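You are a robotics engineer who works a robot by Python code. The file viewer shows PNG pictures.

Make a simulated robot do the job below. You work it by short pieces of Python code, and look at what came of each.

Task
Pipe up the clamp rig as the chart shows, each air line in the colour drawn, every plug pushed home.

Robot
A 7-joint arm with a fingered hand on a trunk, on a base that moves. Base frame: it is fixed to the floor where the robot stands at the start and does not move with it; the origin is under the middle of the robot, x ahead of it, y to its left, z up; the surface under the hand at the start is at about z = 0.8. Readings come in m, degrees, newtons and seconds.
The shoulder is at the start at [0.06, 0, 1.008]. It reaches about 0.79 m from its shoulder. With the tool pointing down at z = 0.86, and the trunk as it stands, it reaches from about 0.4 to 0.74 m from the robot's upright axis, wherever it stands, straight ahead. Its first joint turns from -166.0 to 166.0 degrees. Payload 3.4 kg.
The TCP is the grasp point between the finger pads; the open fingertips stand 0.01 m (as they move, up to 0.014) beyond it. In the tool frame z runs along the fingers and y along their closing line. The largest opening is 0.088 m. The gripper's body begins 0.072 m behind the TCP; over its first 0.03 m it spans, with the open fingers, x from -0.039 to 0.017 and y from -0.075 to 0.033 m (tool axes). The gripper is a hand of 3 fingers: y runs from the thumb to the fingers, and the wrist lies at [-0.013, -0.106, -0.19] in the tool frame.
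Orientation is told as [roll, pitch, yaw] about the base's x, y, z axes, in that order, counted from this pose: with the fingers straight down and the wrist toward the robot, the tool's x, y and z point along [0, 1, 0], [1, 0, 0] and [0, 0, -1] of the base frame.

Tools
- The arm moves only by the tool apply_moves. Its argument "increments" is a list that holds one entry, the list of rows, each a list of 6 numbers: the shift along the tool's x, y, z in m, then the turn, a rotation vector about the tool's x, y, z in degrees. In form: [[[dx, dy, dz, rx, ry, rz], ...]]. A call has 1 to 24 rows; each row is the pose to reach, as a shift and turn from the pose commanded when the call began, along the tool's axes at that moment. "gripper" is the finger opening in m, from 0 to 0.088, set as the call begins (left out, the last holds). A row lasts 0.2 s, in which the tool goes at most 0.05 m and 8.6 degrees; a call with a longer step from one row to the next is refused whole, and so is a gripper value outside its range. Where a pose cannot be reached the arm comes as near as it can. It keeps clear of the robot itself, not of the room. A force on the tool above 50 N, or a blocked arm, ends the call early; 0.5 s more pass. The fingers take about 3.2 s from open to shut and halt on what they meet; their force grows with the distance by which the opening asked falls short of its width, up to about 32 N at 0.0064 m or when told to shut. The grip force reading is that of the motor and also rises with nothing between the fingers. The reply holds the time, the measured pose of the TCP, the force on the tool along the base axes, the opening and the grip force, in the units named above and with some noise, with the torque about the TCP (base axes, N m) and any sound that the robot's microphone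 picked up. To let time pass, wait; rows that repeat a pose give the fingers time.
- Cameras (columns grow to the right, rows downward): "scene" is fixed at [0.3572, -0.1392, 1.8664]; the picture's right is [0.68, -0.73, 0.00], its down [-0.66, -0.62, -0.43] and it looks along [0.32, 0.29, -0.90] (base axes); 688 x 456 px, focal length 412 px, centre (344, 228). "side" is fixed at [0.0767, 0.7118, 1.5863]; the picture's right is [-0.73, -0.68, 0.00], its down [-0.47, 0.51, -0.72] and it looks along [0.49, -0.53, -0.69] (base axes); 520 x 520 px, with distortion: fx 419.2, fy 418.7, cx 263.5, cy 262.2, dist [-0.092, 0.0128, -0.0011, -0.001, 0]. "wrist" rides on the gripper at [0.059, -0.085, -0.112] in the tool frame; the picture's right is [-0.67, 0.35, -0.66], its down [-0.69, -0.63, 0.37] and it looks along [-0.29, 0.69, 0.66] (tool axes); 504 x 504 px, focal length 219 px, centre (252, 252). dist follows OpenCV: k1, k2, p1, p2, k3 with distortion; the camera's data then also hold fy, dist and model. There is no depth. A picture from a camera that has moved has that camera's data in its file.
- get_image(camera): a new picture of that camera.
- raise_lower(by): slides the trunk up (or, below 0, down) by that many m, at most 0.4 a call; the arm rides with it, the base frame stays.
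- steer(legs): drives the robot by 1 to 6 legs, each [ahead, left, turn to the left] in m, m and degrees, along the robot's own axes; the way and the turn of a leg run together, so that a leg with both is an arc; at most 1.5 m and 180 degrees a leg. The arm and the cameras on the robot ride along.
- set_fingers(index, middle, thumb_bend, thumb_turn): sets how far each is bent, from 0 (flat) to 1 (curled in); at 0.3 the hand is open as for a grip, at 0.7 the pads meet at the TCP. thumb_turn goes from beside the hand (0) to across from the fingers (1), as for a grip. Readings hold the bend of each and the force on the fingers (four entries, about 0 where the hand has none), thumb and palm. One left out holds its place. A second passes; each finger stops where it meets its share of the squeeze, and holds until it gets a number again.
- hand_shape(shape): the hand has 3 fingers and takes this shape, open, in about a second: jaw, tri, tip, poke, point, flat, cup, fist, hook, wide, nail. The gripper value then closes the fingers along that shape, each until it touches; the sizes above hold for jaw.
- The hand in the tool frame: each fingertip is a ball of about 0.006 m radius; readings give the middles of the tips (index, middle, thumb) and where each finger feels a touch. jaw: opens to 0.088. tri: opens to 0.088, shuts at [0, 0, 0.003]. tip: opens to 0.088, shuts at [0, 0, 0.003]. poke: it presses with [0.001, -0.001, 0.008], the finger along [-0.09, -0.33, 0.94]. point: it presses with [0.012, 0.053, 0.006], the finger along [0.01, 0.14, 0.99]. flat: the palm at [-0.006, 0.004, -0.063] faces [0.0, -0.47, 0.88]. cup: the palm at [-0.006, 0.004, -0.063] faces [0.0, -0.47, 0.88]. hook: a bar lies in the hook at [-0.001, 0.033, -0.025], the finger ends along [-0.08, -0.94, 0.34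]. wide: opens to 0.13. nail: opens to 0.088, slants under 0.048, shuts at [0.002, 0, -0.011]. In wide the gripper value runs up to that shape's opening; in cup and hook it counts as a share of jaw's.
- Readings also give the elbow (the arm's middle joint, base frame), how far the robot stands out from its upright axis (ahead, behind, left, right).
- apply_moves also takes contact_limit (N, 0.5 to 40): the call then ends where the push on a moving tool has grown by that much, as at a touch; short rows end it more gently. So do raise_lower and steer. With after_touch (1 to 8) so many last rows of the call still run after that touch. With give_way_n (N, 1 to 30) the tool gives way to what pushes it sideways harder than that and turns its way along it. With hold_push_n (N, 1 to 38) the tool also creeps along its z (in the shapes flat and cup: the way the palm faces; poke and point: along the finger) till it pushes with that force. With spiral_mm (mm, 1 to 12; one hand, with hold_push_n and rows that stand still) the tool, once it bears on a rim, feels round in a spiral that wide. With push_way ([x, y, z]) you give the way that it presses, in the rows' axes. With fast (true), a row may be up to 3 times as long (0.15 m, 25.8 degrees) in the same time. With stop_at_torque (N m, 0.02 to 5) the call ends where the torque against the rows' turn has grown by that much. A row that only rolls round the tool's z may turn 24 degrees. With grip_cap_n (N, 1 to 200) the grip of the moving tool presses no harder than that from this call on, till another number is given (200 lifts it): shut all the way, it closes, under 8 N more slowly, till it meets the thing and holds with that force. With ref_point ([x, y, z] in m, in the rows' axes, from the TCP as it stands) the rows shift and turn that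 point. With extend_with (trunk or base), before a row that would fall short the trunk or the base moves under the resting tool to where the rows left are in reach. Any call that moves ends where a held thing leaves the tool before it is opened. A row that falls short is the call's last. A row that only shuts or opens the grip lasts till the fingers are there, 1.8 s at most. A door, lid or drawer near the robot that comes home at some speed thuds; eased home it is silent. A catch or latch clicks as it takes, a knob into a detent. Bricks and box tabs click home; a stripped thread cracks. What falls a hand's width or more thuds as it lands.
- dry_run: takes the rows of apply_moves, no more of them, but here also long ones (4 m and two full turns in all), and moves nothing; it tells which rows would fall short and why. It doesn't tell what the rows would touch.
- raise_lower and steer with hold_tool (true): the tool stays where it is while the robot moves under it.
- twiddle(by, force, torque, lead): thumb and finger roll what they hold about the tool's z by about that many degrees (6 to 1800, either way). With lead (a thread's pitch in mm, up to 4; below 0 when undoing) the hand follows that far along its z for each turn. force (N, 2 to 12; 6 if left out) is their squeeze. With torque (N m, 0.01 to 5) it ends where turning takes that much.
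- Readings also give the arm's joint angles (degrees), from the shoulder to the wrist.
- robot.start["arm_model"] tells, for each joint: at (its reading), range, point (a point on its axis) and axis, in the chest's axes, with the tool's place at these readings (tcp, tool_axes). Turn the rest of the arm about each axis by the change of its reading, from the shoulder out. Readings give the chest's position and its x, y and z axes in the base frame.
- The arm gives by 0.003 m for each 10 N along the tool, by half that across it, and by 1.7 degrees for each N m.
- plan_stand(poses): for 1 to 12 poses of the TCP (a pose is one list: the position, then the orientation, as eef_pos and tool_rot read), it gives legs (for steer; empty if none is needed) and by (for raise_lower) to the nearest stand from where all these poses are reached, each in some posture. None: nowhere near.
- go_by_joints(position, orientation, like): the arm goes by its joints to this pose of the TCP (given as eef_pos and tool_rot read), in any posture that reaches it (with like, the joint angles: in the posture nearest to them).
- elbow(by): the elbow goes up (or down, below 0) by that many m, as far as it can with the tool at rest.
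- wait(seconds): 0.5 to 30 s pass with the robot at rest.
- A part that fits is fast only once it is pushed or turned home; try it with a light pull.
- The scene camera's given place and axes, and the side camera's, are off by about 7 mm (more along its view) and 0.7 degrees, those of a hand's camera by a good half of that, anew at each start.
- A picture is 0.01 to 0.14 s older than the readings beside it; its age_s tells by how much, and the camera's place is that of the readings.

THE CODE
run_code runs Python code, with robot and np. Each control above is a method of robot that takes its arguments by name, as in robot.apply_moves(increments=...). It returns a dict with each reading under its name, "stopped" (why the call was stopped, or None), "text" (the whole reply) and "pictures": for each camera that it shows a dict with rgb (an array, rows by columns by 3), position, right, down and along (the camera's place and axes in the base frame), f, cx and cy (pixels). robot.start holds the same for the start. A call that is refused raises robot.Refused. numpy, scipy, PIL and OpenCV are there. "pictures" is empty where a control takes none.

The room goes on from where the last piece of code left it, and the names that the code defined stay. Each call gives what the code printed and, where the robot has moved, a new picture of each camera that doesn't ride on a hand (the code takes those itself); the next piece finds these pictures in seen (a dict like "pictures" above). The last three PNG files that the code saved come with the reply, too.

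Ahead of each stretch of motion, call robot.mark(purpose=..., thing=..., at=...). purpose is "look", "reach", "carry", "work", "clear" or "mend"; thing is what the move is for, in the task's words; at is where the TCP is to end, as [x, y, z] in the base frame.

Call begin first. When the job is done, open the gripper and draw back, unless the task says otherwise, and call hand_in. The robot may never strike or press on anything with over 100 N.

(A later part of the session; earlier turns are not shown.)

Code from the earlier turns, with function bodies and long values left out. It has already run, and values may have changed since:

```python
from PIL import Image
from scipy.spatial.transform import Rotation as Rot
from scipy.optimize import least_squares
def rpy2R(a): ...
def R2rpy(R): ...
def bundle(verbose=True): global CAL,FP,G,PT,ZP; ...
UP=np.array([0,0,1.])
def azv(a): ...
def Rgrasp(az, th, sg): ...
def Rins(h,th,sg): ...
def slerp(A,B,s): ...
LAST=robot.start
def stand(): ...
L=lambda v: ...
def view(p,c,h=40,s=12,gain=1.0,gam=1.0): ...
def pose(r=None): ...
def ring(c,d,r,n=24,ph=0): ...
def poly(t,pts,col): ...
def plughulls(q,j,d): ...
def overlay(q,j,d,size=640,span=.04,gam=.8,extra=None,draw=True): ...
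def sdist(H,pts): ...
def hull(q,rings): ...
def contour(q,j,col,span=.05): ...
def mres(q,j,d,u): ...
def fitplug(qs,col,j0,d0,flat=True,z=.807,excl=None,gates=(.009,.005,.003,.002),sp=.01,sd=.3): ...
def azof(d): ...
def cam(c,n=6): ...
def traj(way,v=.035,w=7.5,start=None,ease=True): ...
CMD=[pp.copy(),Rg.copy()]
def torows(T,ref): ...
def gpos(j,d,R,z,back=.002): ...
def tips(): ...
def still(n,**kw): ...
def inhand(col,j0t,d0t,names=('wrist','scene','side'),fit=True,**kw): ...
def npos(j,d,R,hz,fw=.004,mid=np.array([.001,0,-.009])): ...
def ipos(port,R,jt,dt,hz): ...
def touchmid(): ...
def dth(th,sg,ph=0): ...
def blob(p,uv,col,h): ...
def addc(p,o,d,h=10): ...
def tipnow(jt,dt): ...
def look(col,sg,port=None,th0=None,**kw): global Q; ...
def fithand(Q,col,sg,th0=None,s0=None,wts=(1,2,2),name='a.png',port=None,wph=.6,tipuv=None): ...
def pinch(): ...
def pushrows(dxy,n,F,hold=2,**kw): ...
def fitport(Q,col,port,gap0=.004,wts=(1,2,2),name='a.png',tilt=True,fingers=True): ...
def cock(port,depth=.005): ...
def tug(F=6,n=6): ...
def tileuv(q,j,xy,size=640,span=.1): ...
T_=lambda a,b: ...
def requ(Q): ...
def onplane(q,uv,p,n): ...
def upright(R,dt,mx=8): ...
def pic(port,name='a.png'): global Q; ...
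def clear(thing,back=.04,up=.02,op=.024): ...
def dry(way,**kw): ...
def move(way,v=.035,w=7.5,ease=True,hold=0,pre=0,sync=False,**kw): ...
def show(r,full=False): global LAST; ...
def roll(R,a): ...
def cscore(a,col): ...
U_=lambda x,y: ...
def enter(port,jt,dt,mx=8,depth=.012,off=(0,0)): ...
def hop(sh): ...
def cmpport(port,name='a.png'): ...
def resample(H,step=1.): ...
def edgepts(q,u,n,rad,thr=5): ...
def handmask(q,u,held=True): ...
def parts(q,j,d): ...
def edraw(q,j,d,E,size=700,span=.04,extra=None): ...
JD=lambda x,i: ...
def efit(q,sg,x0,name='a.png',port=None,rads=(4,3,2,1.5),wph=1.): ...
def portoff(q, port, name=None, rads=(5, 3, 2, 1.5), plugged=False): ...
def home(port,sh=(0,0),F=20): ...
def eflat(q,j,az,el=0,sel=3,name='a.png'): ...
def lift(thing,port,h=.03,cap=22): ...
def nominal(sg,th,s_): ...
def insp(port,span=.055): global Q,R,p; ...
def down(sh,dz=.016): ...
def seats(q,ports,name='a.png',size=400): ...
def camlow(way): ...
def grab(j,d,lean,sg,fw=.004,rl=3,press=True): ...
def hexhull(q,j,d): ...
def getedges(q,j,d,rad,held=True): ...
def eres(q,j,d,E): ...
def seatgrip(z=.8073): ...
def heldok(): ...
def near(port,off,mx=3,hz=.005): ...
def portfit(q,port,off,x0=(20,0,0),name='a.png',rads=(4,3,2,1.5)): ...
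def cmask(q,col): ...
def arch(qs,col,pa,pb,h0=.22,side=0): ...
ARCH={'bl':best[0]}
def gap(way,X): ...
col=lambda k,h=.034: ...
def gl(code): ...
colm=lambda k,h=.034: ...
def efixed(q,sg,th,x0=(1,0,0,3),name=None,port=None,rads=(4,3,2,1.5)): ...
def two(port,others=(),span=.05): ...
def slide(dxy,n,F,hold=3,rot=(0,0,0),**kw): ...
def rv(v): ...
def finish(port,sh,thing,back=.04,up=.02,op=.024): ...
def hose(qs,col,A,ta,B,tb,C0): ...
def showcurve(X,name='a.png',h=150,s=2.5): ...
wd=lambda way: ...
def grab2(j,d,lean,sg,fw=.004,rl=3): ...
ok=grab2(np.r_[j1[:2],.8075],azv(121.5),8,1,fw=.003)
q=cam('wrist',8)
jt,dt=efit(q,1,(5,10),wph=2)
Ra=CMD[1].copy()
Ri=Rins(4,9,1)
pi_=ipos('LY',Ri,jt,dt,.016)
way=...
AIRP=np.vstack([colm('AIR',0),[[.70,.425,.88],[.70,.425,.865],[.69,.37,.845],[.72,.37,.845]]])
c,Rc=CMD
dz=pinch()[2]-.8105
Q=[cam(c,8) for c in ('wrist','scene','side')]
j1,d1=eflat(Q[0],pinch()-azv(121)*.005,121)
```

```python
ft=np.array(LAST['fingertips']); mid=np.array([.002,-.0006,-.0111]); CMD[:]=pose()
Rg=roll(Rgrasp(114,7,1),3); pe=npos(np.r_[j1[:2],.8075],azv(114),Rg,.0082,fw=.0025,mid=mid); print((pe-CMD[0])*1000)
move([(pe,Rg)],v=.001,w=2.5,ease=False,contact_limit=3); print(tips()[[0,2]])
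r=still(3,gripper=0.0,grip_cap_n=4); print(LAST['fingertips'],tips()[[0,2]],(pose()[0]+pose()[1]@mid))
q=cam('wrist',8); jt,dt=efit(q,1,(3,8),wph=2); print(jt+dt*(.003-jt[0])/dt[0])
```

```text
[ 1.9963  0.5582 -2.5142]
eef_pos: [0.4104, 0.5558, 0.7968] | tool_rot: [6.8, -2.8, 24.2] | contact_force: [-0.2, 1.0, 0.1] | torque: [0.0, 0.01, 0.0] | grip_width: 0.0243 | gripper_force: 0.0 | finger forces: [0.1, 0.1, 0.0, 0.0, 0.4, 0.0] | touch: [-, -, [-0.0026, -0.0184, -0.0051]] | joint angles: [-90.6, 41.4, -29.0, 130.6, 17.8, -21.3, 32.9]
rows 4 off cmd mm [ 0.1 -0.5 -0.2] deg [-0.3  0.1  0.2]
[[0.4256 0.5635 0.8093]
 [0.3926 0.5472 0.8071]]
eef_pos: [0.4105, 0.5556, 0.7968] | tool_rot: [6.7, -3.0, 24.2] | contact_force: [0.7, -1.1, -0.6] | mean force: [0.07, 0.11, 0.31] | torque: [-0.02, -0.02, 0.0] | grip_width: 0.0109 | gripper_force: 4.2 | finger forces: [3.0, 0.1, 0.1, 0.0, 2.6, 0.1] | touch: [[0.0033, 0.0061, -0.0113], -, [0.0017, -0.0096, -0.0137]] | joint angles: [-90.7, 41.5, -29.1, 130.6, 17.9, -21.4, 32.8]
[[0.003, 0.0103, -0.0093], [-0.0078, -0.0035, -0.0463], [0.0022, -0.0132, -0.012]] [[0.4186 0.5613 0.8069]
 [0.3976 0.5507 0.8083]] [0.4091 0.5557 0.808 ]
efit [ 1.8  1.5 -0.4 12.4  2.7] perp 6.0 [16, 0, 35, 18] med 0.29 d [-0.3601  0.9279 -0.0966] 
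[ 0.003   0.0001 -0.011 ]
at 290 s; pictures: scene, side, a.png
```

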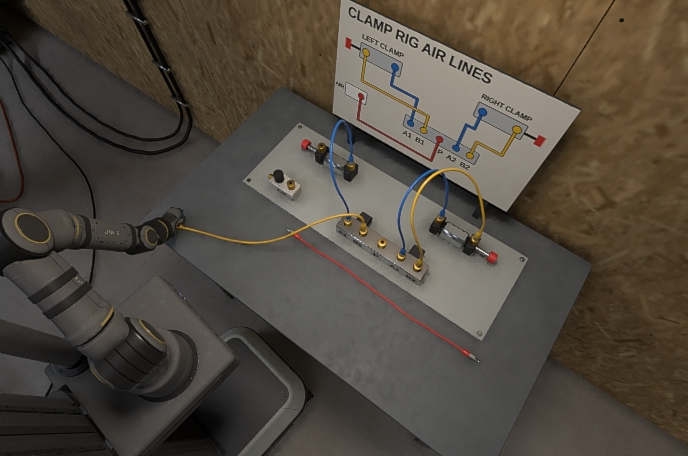

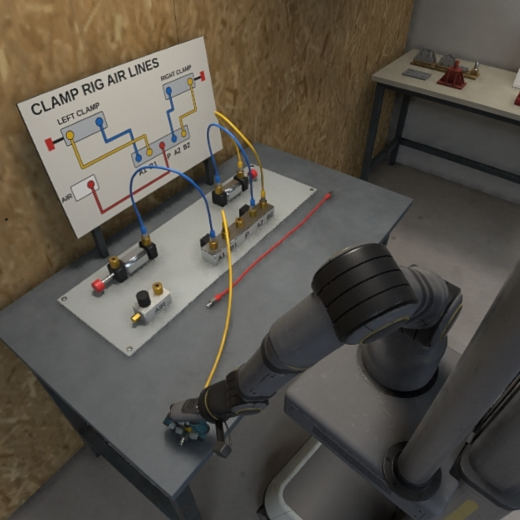

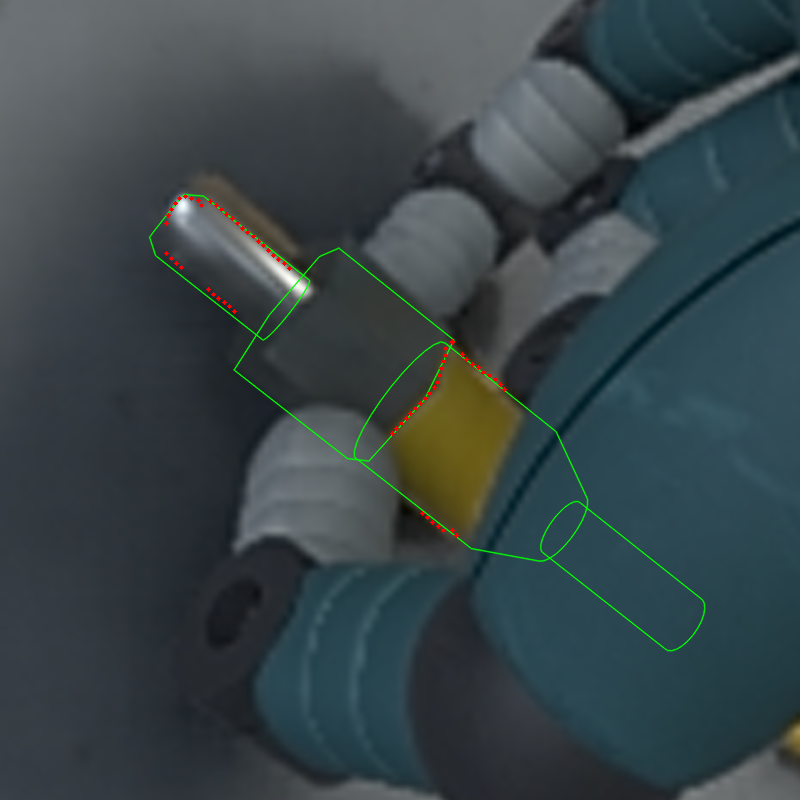

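```python
for i in range(5):
    r=robot.get_image(camera='wrist'); pw=r['pictures']['wrist']
    print([k for k in r if k not in('pictures','text')] if i==0 else '', r.get('eef_pos'), r.get('tool_rot'), r.get('fingertips'), r.get('touch'), pw['position'], pose()[1].T@(np.array(pw['position'])-pose()[0]))
print(LAST['eef_pos'],LAST['tool_rot'])
```

```text
['stopped', 'taken'] None None None None [0.3092 0.5623 0.9113] [ 0.0612 -0.0835 -0.1127]
 None None None None [0.3092 0.5623 0.9113] [ 0.0612 -0.0835 -0.1127]
 None None None None [0.3092 0.5623 0.9113] [ 0.0612 -0.0835 -0.1127]
 None None None None [0.3092 0.5623 0.9113] [ 0.0612 -0.0835 -0.1127]
 None None None None [0.3092 0.5623 0.9113] [ 0.0612 -0.0835 -0.1127]
[0.4105, 0.5556, 0.7968] [6.7, -3.0, 24.2]
at 290 s; pictures: none, as the robot has not moved
```

```python
print(r['text'],r['taken'],[k for k in pw])
def rel(q,p,R):
    w=q['raw']; C=np.array([w['right'],w['down'],w['along']]).T
    return R.T@(w['position']-p)*1000, (R.T@C)[:,2]
print(rel(q,*pose())); print(rel(Q[0],np.array([0.4083,0.5557,0.7995]),rpy2R([8.4,-2.9,31.3])))
st=robot.start; w=dict(raw={k:np.array(v) for k,v in st['pictures']['wrist'].items() if k in('right','down','along','position')}); print(rel(w,*pose(st)))
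print(CAL['wrist'])
Image.fromarray(np.hstack([view(x,np.array([240,275.]),60,6,gam=.7)[0] for x in (Q[0],q)])).save('a.png')
```

```text
taken  ['position', 'right', 'down', 'along', 'f', 'cx', 'cy', 'age_s', 'rgb']
(array([  61.199 ,  -83.536 , -112.6644]), array([-0.2866,  0.6934,  0.6611]))
(array([  59.0691,  -85.5053, -111.6472]), array([-0.288 ,  0.6963,  0.6575]))
(array([  59.8   ,  -84.6955, -111.9523]), array([-0.2851,  0.6965,  0.6585]))
[ 0.0018  0.0001 -0.0015 -0.0018 -0.0075 -0.0089]
at 290 s; pictures: a.png
```

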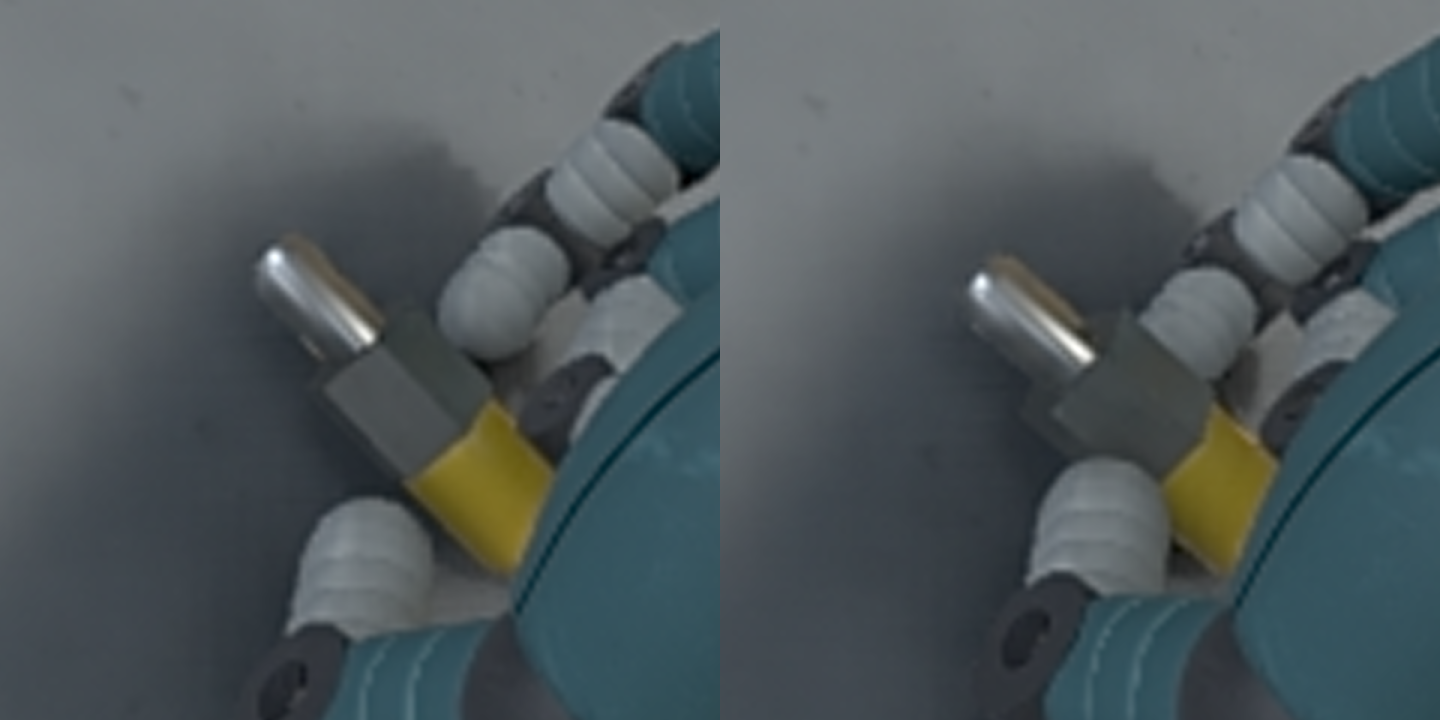

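```python
def camC(w): return np.array([w['right'],w['down'],w['along']],float).T
MR=Rot.from_matrix([pose()[1].T@camC(q['raw']),rpy2R([8.4,-2.9,31.3]).T@camC(Q[0]['raw']),pose(st)[1].T@camC(w['raw'])]).mean().as_matrix()
MP=np.array([.0594,-.0848,-.112]); LOGP=[]
def truepose():
    w=robot.get_image(camera='wrist')['pictures']['wrist']; R=Rot.from_matrix(camC(w)@MR.T).as_matrix(); return np.array(w['position'])-R@MP,R
def fixpose(r):
    if 'eef_raw' in r: return
    p,R=truepose(); p0,R0_=pose(r); r['eef_raw']=r['eef_pos']; LOGP.append((p,R,p0,R0_,None if not CMD else CMD[0].copy()))
    r['eef_pos']=list(p); r['tool_rot']=list(R2rpy(R))
_show=show
def show(r,full=False):
    _show(r,full); fixpose(r); return r
fixpose(LAST); print(pose()[0],LAST['tool_rot'],pinch())
jt,dt=efit(q,1,(5,8),wph=2,name=None); print(jt+dt*(.003-jt[0])/dt[0])
r=still(1,gripper=0.0,grip_cap_n=8); print(LAST['fingertips'],pose()[0])
q2=cam('wrist',8); jt,dt=efit(q2,1,(5,8),wph=2,name=None); print(jt+dt*(.003-jt[0])/dt[0])
Image.fromarray(np.hstack([view(x,np.array([240,275.]),60,6,gam=.7)[0] for x in (q,q2)])).save('a.png')
```

```text
[0.4106 0.5576 0.7975] [np.float64(6.6984905913802795), np.float64(-2.830357027624302), np.float64(24.21946361156797)] [0.4082 0.558  0.8083]
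efit [ 3.4  0.3  0.  12.6  2.8] perp 6.1 [17, 0, 35, 16] med 0.27 d [-0.3581  0.9283 -0.0998] 
[ 0.003  -0.0011 -0.0106]
eef_pos: [0.4105, 0.5556, 0.7967] | tool_rot: [6.7, -3.0, 24.2] | contact_force: [-0.1, -0.5, -0.8] | mean force: [0.11, 0.37, 0.09] | torque: [0.02, 0.02, 0.01] | grip_width: 0.0093 | gripper_force: 8.1 | finger forces: [7.2, 0.0, 0.0, 0.1, 6.5, 0.1] | touch: [[0.0029, 0.0061, -0.0114], -, [0.0019, -0.0092, -0.013]] | joint angles: [-90.7, 41.5, -29.0, 130.6, 17.9, -21.4, 32.8]
[[0.0037, 0.0093, -0.0097], [-0.0071, -0.0023, -0.0485], [0.0024, -0.0129, -0.0116]] [0.4106 0.5575 0.7974]
efit [ 4.1  0.8  0.  11.7  4.1] perp 8.4 [16, 0, 40, 17] med 0.27 d [-0.3377  0.9375 -0.0838] 
[ 0.003  -0.001  -0.0106]
at 291 s; pictures: scene, side, a.png
```

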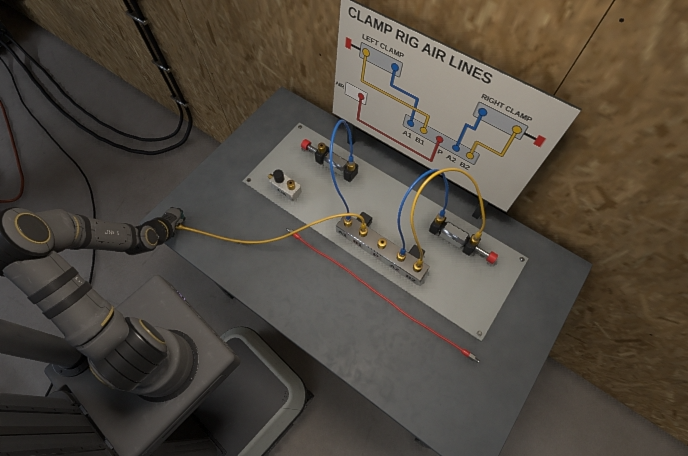

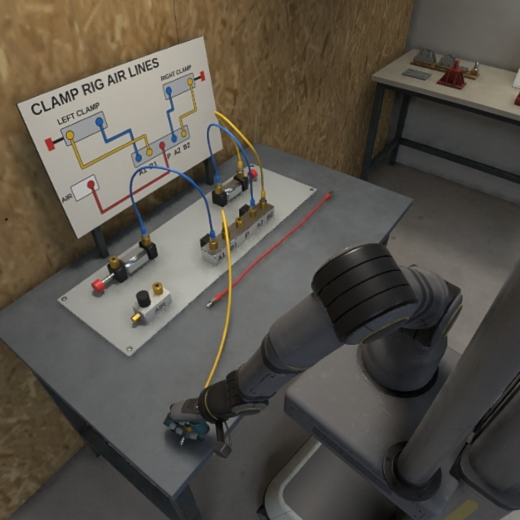

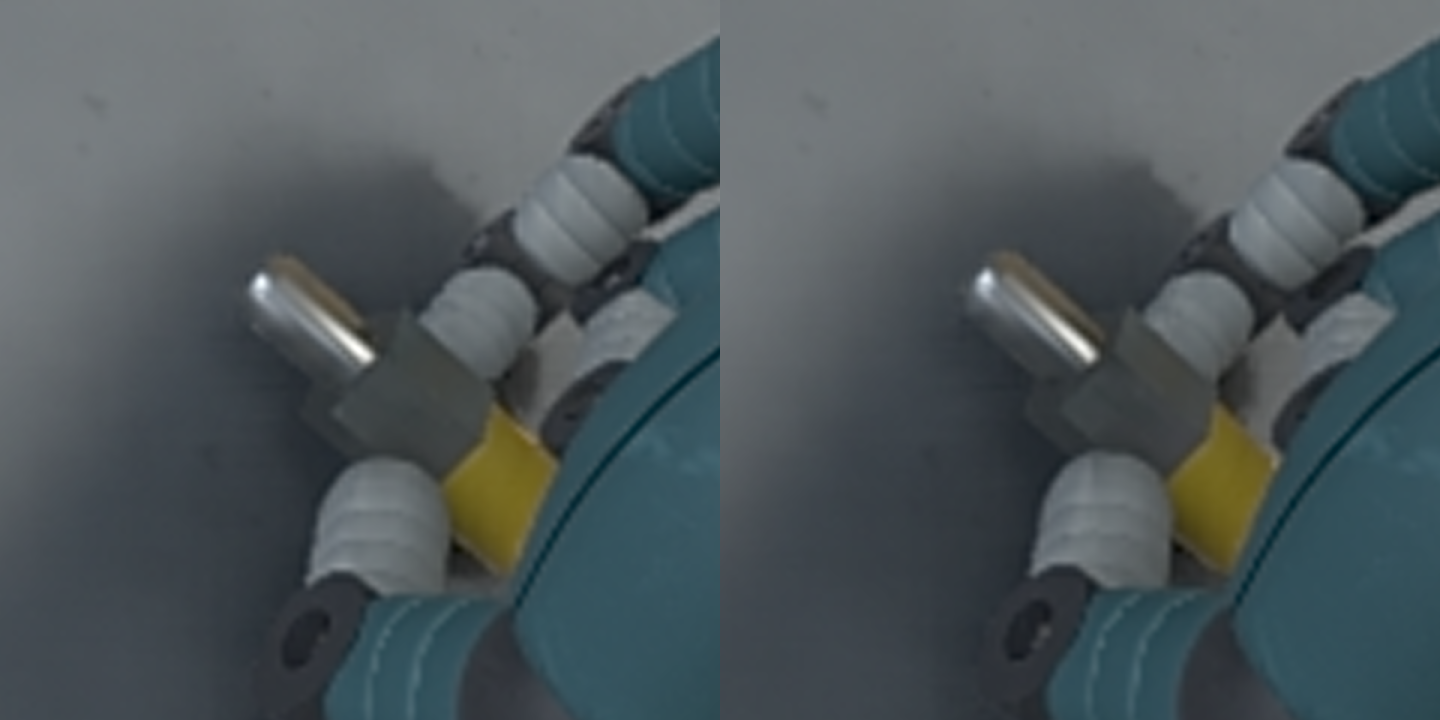

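```python
qs=[q2]
for cap in (15,25):
    r=still(1,gripper=0.0,grip_cap_n=cap); print(LAST['fingertips'],pose()[0])
    qs.append(cam('wrist',8)); jt,dt=efit(qs[-1],1,(4,10),wph=1,name=None); at_=jt+dt*(.003-jt[0])/dt[0]; print(at_)
    if not heldok() or -.77*at_[1]+.64*at_[2]<-.0071: break
Image.fromarray(np.hstack([view(x,np.array([240,275.]),50,6,gam=.7)[0] for x in qs])).save('a.png')
```

```text
eef_pos: [0.4105, 0.5556, 0.7968] | tool_rot: [6.7, -3.0, 24.2] | contact_force: [-0.1, -1.2, -0.2] | mean force: [0.18, 0.15, -0.05] | torque: [-0.03, -0.02, -0.01] | grip_width: 0.006 | gripper_force: 14.7 | finger forces: [8.0, 2.1, 0.1, 0.1, 9.4, 0.0] | touch: [[0.0047, 0.0015, -0.0143], [-0.007, 0.004, -0.0254], [0.0031, -0.006, -0.0135]] | joint angles: [-90.7, 41.5, -29.1, 130.6, 17.9, -21.3, 32.8]
[[0.0043, 0.0047, -0.0121], [-0.0075, -0.0018, -0.0494], [0.0031, -0.0087, -0.0127]] [0.4105 0.5576 0.7975]
efit [ 5.2  1.  -0.8 -1.4 -2.9] perp 2.1 [3, 0, 10, 11] med 0.32 d [-0.4582  0.8781  0.1379] 
[ 0.003  -0.001  -0.0131]
at 292 s; pictures: scene, side, a.png
```

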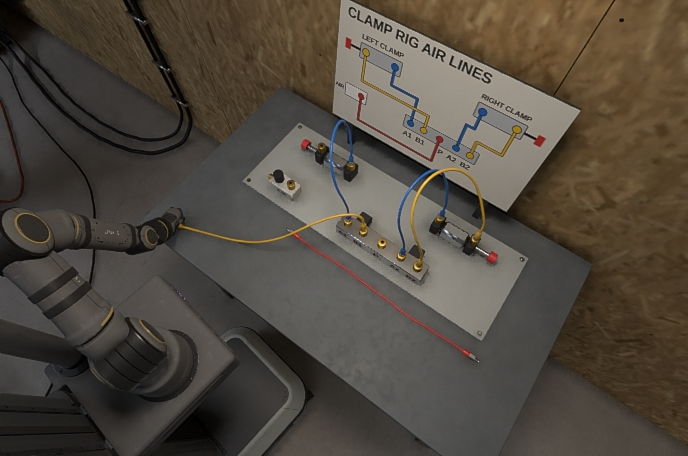

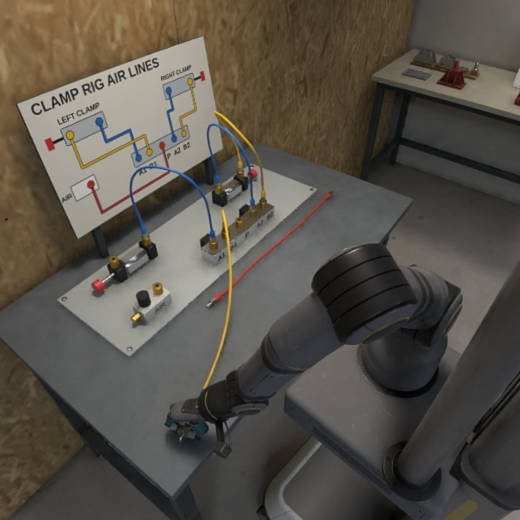

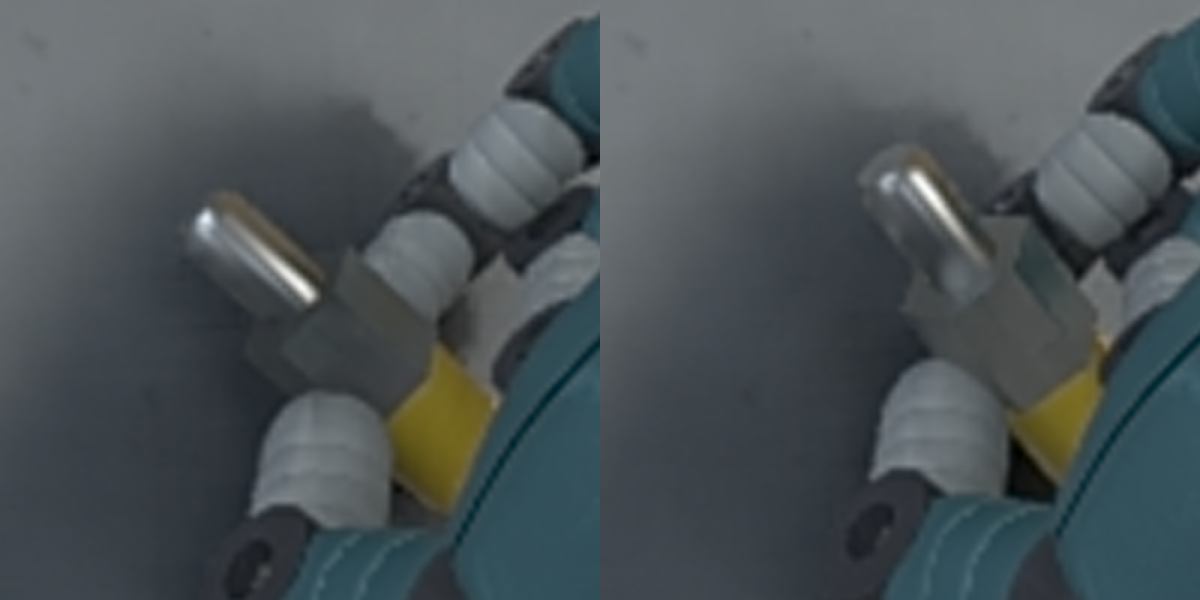

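```python
c,Rc=CMD
r=move([(c+UP*.0013-azv(114)*.001,Rc)],v=.001,ease=False,hold=2,gripper=.021,grip_cap_n=200); print(pose()[0],tips()[[0,2]])
q=cam('wrist',8); j1,d1=eflat(q,pinch()-azv(114)*.003,114,name='b.png'); p,R=pose(); print(R.T@(j1-p),R.T@d1)
a=R.T@(j1-p)
if abs(a[1]+.001)<.003 and -.003<a[0]<.003 and abs(azof(d1)-114)<8:
    r=still(1,gripper=0.0,grip_cap_n=6); print(LAST['fingertips'],pose()[0])
    q=cam('wrist',8); jt,dt=efit(q,1,(3,10),wph=1); print(jt+dt*(.003-jt[0])/dt[0])
```

```text
eef_pos: [0.4116, 0.5562, 0.7974] | tool_rot: [6.7, -3.0, 24.2] | contact_force: [0.2, 0.3, -0.6] | mean force: [0.24, -0.1, -0.14] | torque: [0.0, 0.03, 0.02] | grip_width: 0.0223 | gripper_force: 0.1 | finger forces: [0.0, 0.1, 0.0, 0.0, 0.0, 0.0] | joint angles: [-90.5, 41.1, -29.1, 130.7, 17.6, -21.2, 32.7]
rows 4 off cmd mm [ 0.7  1.1 -0.1] deg [-0.3  0.   0.2]
[0.4114 0.5565 0.7981] [[0.4259 0.5637 0.81  ]
 [0.3944 0.5497 0.8086]]
eflat [411.3 553.7 120.8   0.4] [20, 0, 20, 6] med 0.24
[-0.0013 -0.0007 -0.0096] [ 0.9879 -0.1138  0.105 ]
eef_pos: [0.4117, 0.5562, 0.7977] | tool_rot: [6.7, -3.0, 24.2] | contact_force: [0.1, -0.8, 0.5] | mean force: [0.22, -0.06, 0.15] | torque: [0.02, 0.0, 0.01] | grip_width: 0.0118 | gripper_force: 5.1 | finger forces: [3.6, 0.0, 0.0, 0.1, 3.3, 0.0] | touch: [[0.0032, 0.0056, -0.0094], -, [0.0016, -0.009, -0.0094]] | joint angles: [-90.5, 41.1, -29.2, 130.7, 17.6, -21.2, 32.7]
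[[0.0028, 0.0092, -0.0114], [-0.007, -0.0037, -0.0452], [0.0023, -0.0141, -0.0118]] [0.4115 0.5565 0.7984]
efit [ 1.3 -1.1  0.6  8.9 -5.9] perp -4.6 [19, 0, 22, 5] med 0.32 d [-0.5008  0.8645 -0.0419] 
[ 0.003  -0.0036 -0.011 ]
at 295 s; pictures: scene, side, b.png, a.png
```

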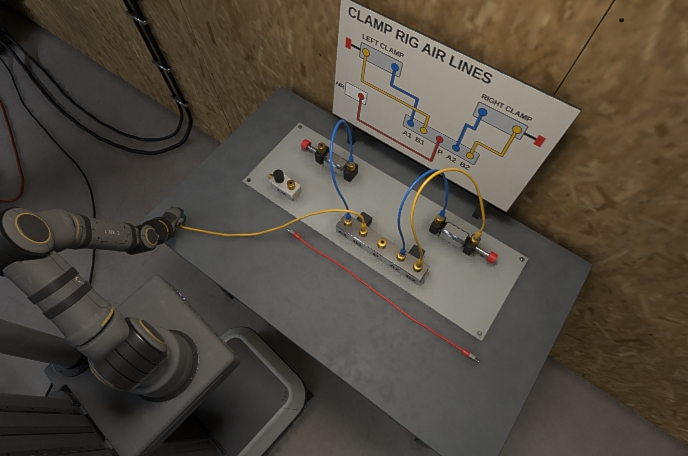

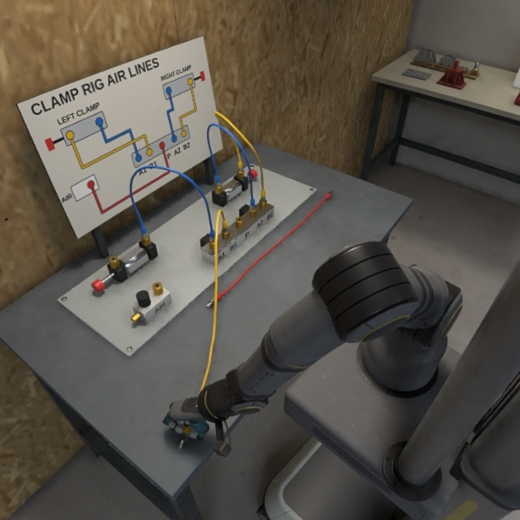

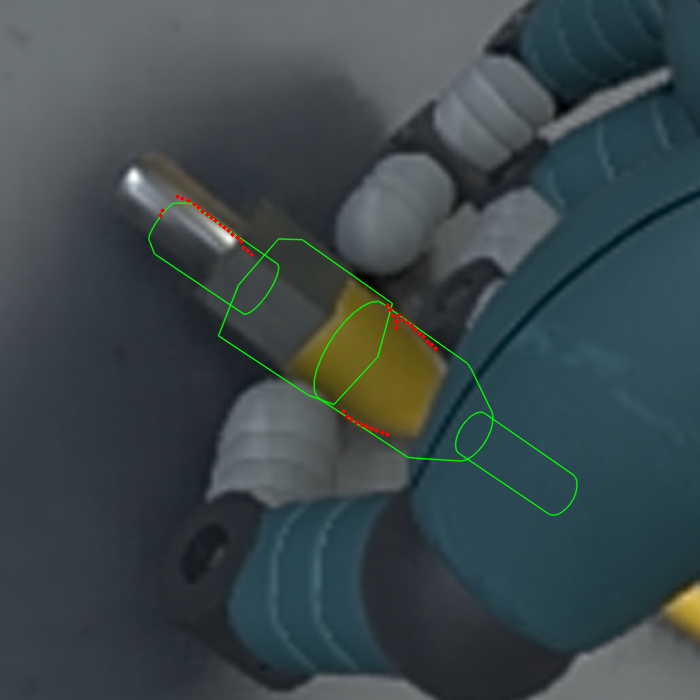

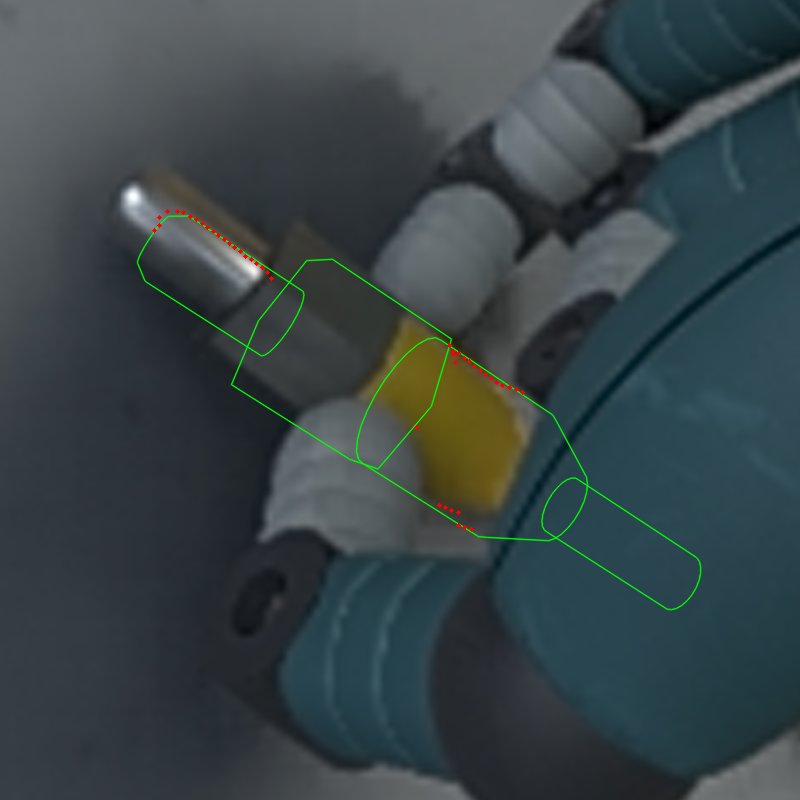

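```python
c,Rc=CMD
r=move([(c-UP*.0007,Rc)],v=.001,ease=False,hold=1,gripper=0.0,grip_cap_n=25); print(LAST['fingertips'],pose()[0],heldok())
q=cam('wrist',8); jt,dt=efit(q,1,(-3.5,8),wph=1); print(jt+dt*(.003-jt[0])/dt[0])
```

```text
eef_pos: [0.4116, 0.5562, 0.7978] | tool_rot: [6.7, -3.0, 24.2] | contact_force: [0.4, -1.0, 1.6] | torque: [0.01, 0.04, 0.03] | grip_width: 0.0113 | gripper_force: 4.9 | finger forces: [3.7, 0.0, 0.0, 0.0, 3.9, 0.1] | touch: [[0.0033, 0.0064, -0.0094], -, [0.0021, -0.0093, -0.0095]] | joint angles: [-90.6, 41.1, -29.2, 130.7, 17.7, -21.1, 32.7]
rows 2 off cmd mm [0.7 1.2 1.1] deg [-0.3  0.   0.2]
[[0.0028, 0.0092, -0.0114], [-0.007, -0.0037, -0.0452], [0.0021, -0.0129, -0.0121]] [0.4114 0.5565 0.7986] False
efit [-5.5 -0.9  1.   1.4 -3. ] perp -1.1 [27, 0, 14, 17] med 0.28 d [-0.4595  0.8835  0.091 ] 
[ 0.003  -0.0028 -0.0107]
at 296 s; pictures: scene, side, a.png
```

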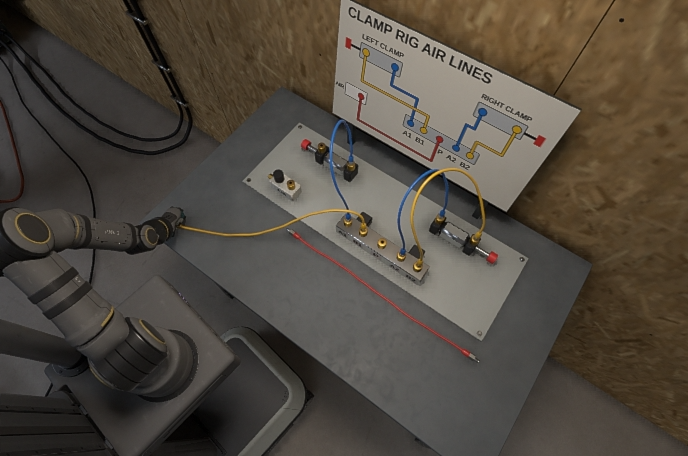

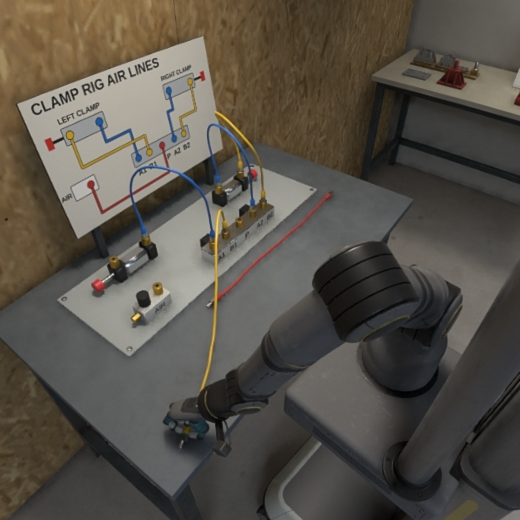

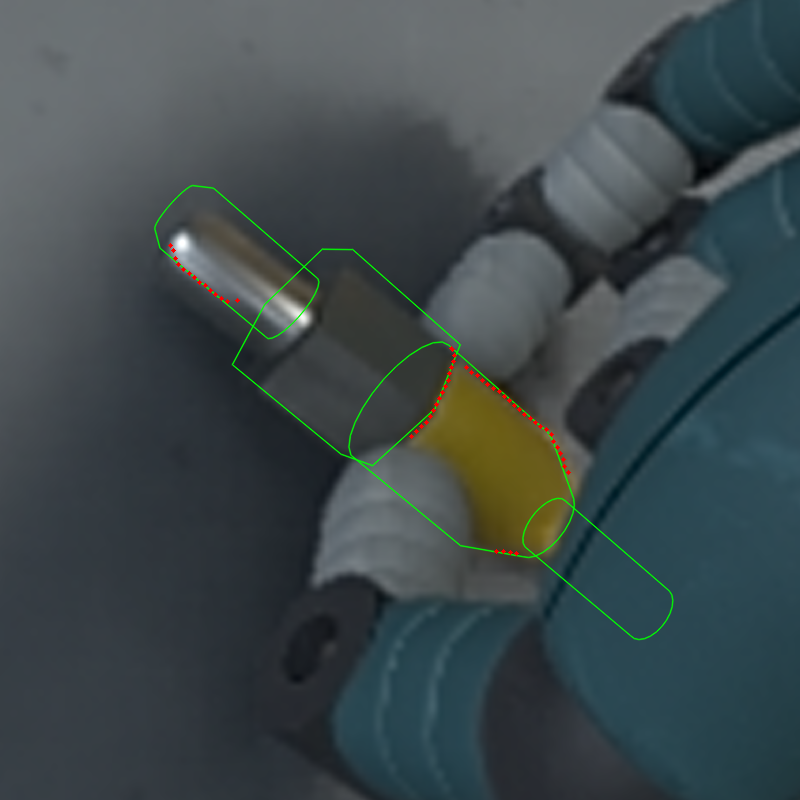

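```python
c,Rc=CMD; print(c)
r=move([(c-UP*.0007+azv(116)*.0015,Rc)],v=.001,ease=False,hold=1,gripper=.017,grip_cap_n=200); print(pose()[0],tips()[[0,2]])
r=still(1,gripper=0.0,grip_cap_n=7); print(LAST['fingertips'],pose()[0])
tz=lambda:(LAST['touch'][0][2]+LAST['touch'][2][2])/2*1000
print('touch',tz())
q=cam('wrist',8); jt,dt=efit(q,1,(-3.5,8),wph=2); print(jt+dt*(.003-jt[0])/dt[0])
```

```text
[0.4107 0.5553 0.7976]
eef_pos: [0.4092, 0.5565, 0.7972] | tool_rot: [6.7, -3.0, 24.2] | contact_force: [0.9, -0.5, -1.2] | torque: [0.02, -0.05, -0.01] | grip_width: 0.0178 | gripper_force: 0.1 | finger forces: [0.0, 0.1, 0.1, 0.0, 0.1, 0.1] | joint angles: [-90.6, 41.5, -29.0, 130.5, 17.9, -21.3, 32.8]
rows 3 off cmd mm [1.3 0.1 0.7] deg [-0.2 -0.1  0.1]
[0.4113 0.5568 0.7976] [[0.4235 0.563  0.8097]
 [0.3972 0.5511 0.8087]]
eef_pos: [0.4092, 0.5565, 0.7972] | tool_rot: [6.7, -3.0, 24.2] | contact_force: [-0.2, -0.4, 0.1] | mean force: [-0.14, 0.01, 0.01] | torque: [0.03, -0.01, -0.02] | grip_width: 0.0129 | gripper_force: 7.6 | finger forces: [4.4, 0.1, 0.1, 0.0, 4.6, 0.0] | touch: [[0.0024, 0.0068, -0.0101], -, [0.0017, -0.0079, -0.0109]] | joint angles: [-90.6, 41.5, -29.0, 130.4, 17.9, -21.3, 32.8]
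[[0.002, 0.0116, -0.0116], [-0.0065, -0.0031, -0.0458], [0.0019, -0.0124, -0.0113]] [0.4113 0.5568 0.7976]
touch -10.499999999999998
efit [-2.5  0.5  1.6  9.7  3.1] perp 3.2 [25, 0, 46, 17] med 0.45 d [-0.3564  0.9331 -0.0481] 
[ 0.003   0.0002 -0.0097]
at 298 s; pictures: scene, side, a.png
```

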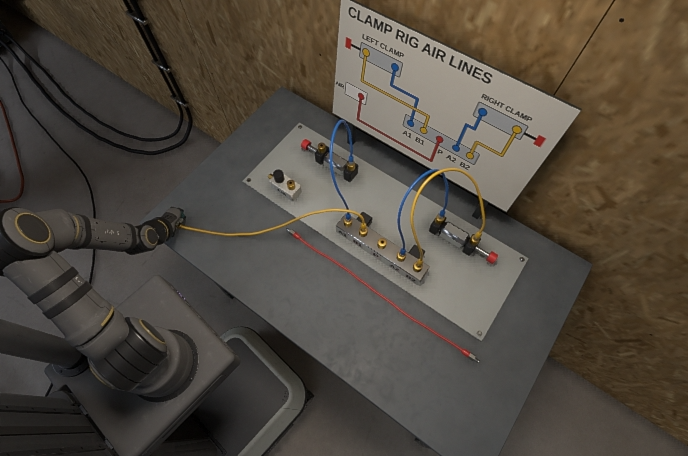

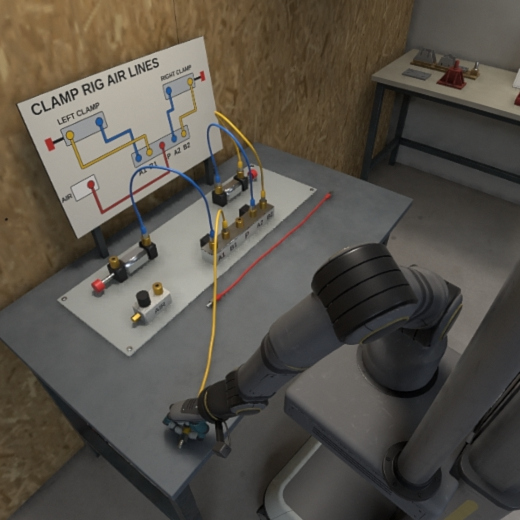

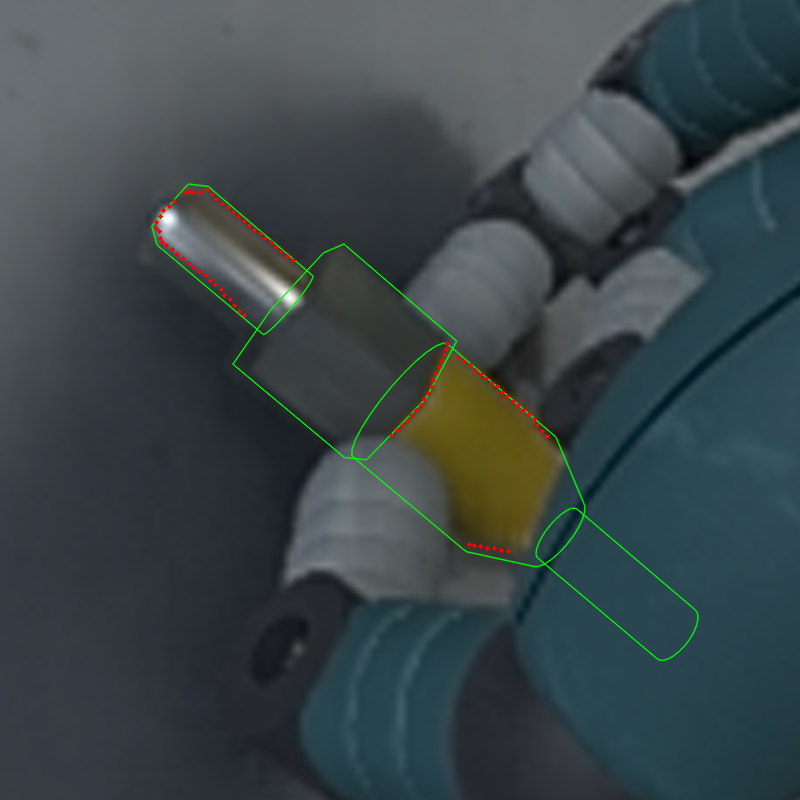

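```python
robot.mark(purpose='carry',thing='yellow plug to the left clamp, outer port',at=L(PT['LY']+[.011,.001,.04]))
move([(CMD[0]+[.004,-.005,.03],CMD[1])],v=.009,grip_cap_n=26,gripper=0.0,pre=1); print(LAST['fingertips'],heldok(),tz())
q=cam('wrist',8); jt,dt=efit(q,1,(-2.5,9),wph=2)
```

```text
eef_pos: [0.4149, 0.5515, 0.8262] | tool_rot: [6.7, -3.0, 24.3] | contact_force: [-0.5, 0.3, 0.1] | torque: [0.02, -0.03, 0.02] | grip_width: 0.009 | gripper_force: 26.3 | finger forces: [21.2, 0.0, 0.0, 0.1, 21.5, 0.0] | touch: [[0.0017, 0.0066, -0.0076], -, [0.0016, -0.0076, -0.0089]] | joint angles: [-92.5, 34.8, -32.8, 133.1, 17.5, -17.8, 29.6]
rows 7 off cmd mm [-0.2  1.2  0.5] deg [-0.3 -0.   0.2]
[[0.0025, 0.0103, -0.0094], [-0.0074, -0.0023, -0.0489], [0.0018, -0.0106, -0.0126]] False -8.25
efit [-3.4 -0.6  1.1 -3.4 -0.5] perp 0.9 [19, 0, 24, 4] med 0.31 d [-0.4186  0.8909  0.1761]
at 300 s; pictures: scene, side, a.png
```

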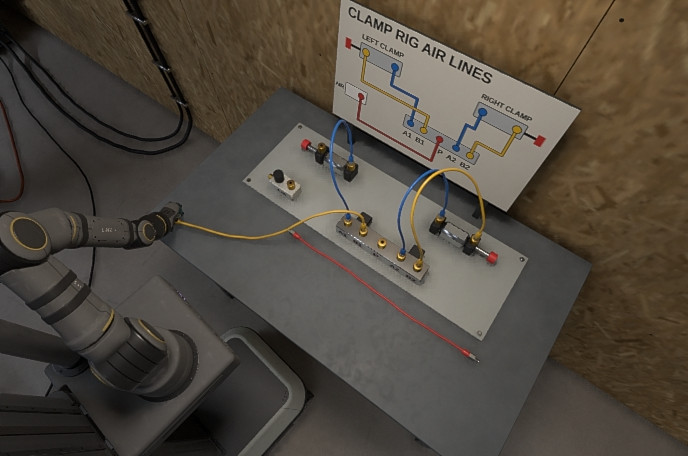

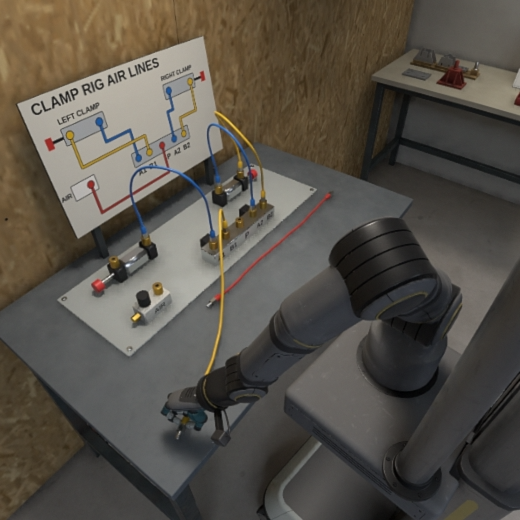

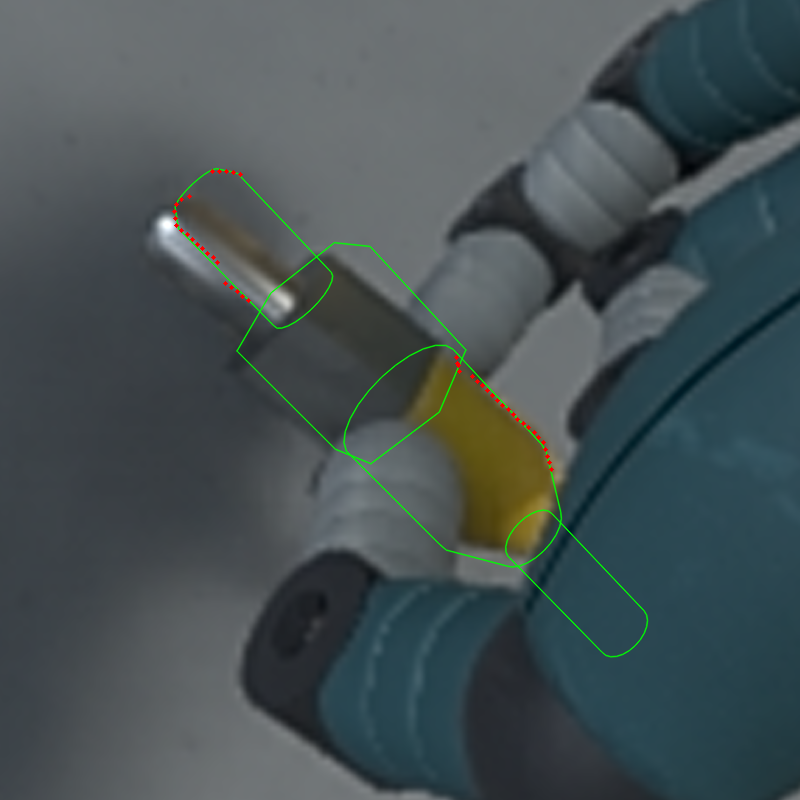

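```python
M0=np.array([.0025,-.0010,-.0111])
def efit2(q,sg,x0,name='a.png',port=None,rads=(3,2,1.5),wph=1.5,m=M0):
    p,R=pose()
    def un_(x):
        dt=dth(x[3],sg,x[4]); return m-dt*x[0]*1e-3+np.array([0,x[1]*1e-3,0])+sg*np.cross(dt,[0,1,0])*x[2]*1e-3,dt
    W_=lambda x:(p+R@un_(x)[0],R@un_(x)[1]); best=None
    for dx in ((0,0,0),(0,0,-5),(0,0,5),(-2,0,0),(2,0,0),(0,-2,0),(0,2,0),(0,0,-10),(0,0,10)):
        x=np.array(x0,float); x[[0,2,3]]+=dx
        for rad in rads:
            E=getedges(q,*W_(x),rad)
            s=least_squares(lambda x:np.r_[eres(q,*W_(x),E),np.repeat(x[1]*.4,16),(x[2]-x0[2])*.2,np.repeat(x[4]*.04*wph,16)],x,loss='soft_l1',f_scale=.3); x=s.x
        sc=(abs(s.fun[:-33])<.5).sum()
        if best is None or sc>best[0]: best=(sc,x,E,s)
    _,x,E,s=best; a,b=un_(x); global XF; XF=x
    print('efit2',x.round(1),[len(e) for e in E],'med %.2f'%np.median(abs(s.fun[:-33])),'d',R@b,('tip-port',((tipnow(a,b)-PT[port])*1000).round(1)) if port else '')
    if name: Image.fromarray(edraw(q,*W_(x),E,800,.045,extra=[ring(PT[port],UP,.0112)] if port else None)).save(name)
    return a,b
jt,dt=efit2(q,1,(-3,0,3.5,10,0),name='b.png')
Ra=CMD[1].copy(); Ri=Rins(4,9,1); pi_=ipos('LY',Ri,jt,dt,.016)
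w1=[(np.array([.48,.525,.89]),slerp(Ra,Ri,.2)),(np.array([.60,.49,.95]),slerp(Ra,Ri,.62))]
move(w1,v=.025,w=6); print(LAST['fingertips'],tz())
q=cam('wrist',8); jt,dt=efit2(q,1,(-3,0,3.5,9,0))
```

```text
efit2 [-3.   0.2  3.  13.1 -0.2] [23, 0, 25, 12] med 0.25 d [-0.405   0.9077 -0.1098] 
eef_pos: [0.5986, 0.49, 0.9495] | tool_rot: [-49.3, -14.3, 69.1] | contact_force: [-0.1, 0.5, -0.1] | torque: [0.0, -0.01, 0.03] | grip_width: 0.0089 | gripper_force: 25.8 | finger forces: [21.0, 0.0, 0.1, 0.0, 21.5, 0.0] | touch: [[0.0011, 0.0064, -0.0075], -, [0.0017, -0.0075, -0.0085]] | joint angles: [-96.5, 44.8, -63.6, 129.8, -6.0, -39.8, -6.5]
rows 14 off cmd mm [-0.8  0.7  1.2] deg [-0.5 -0.  -0.1]
[[0.0025, 0.0103, -0.0094], [-0.0074, -0.0023, -0.0489], [0.0018, -0.0106, -0.0126]] -8.0
efit2 [-3.4  0.7  2.9 11.6  0.8] [28, 0, 47, 13] med 0.14 d [-0.3751  0.3875 -0.8421]
at 303 s; pictures: scene, side, b.png, a.png
```

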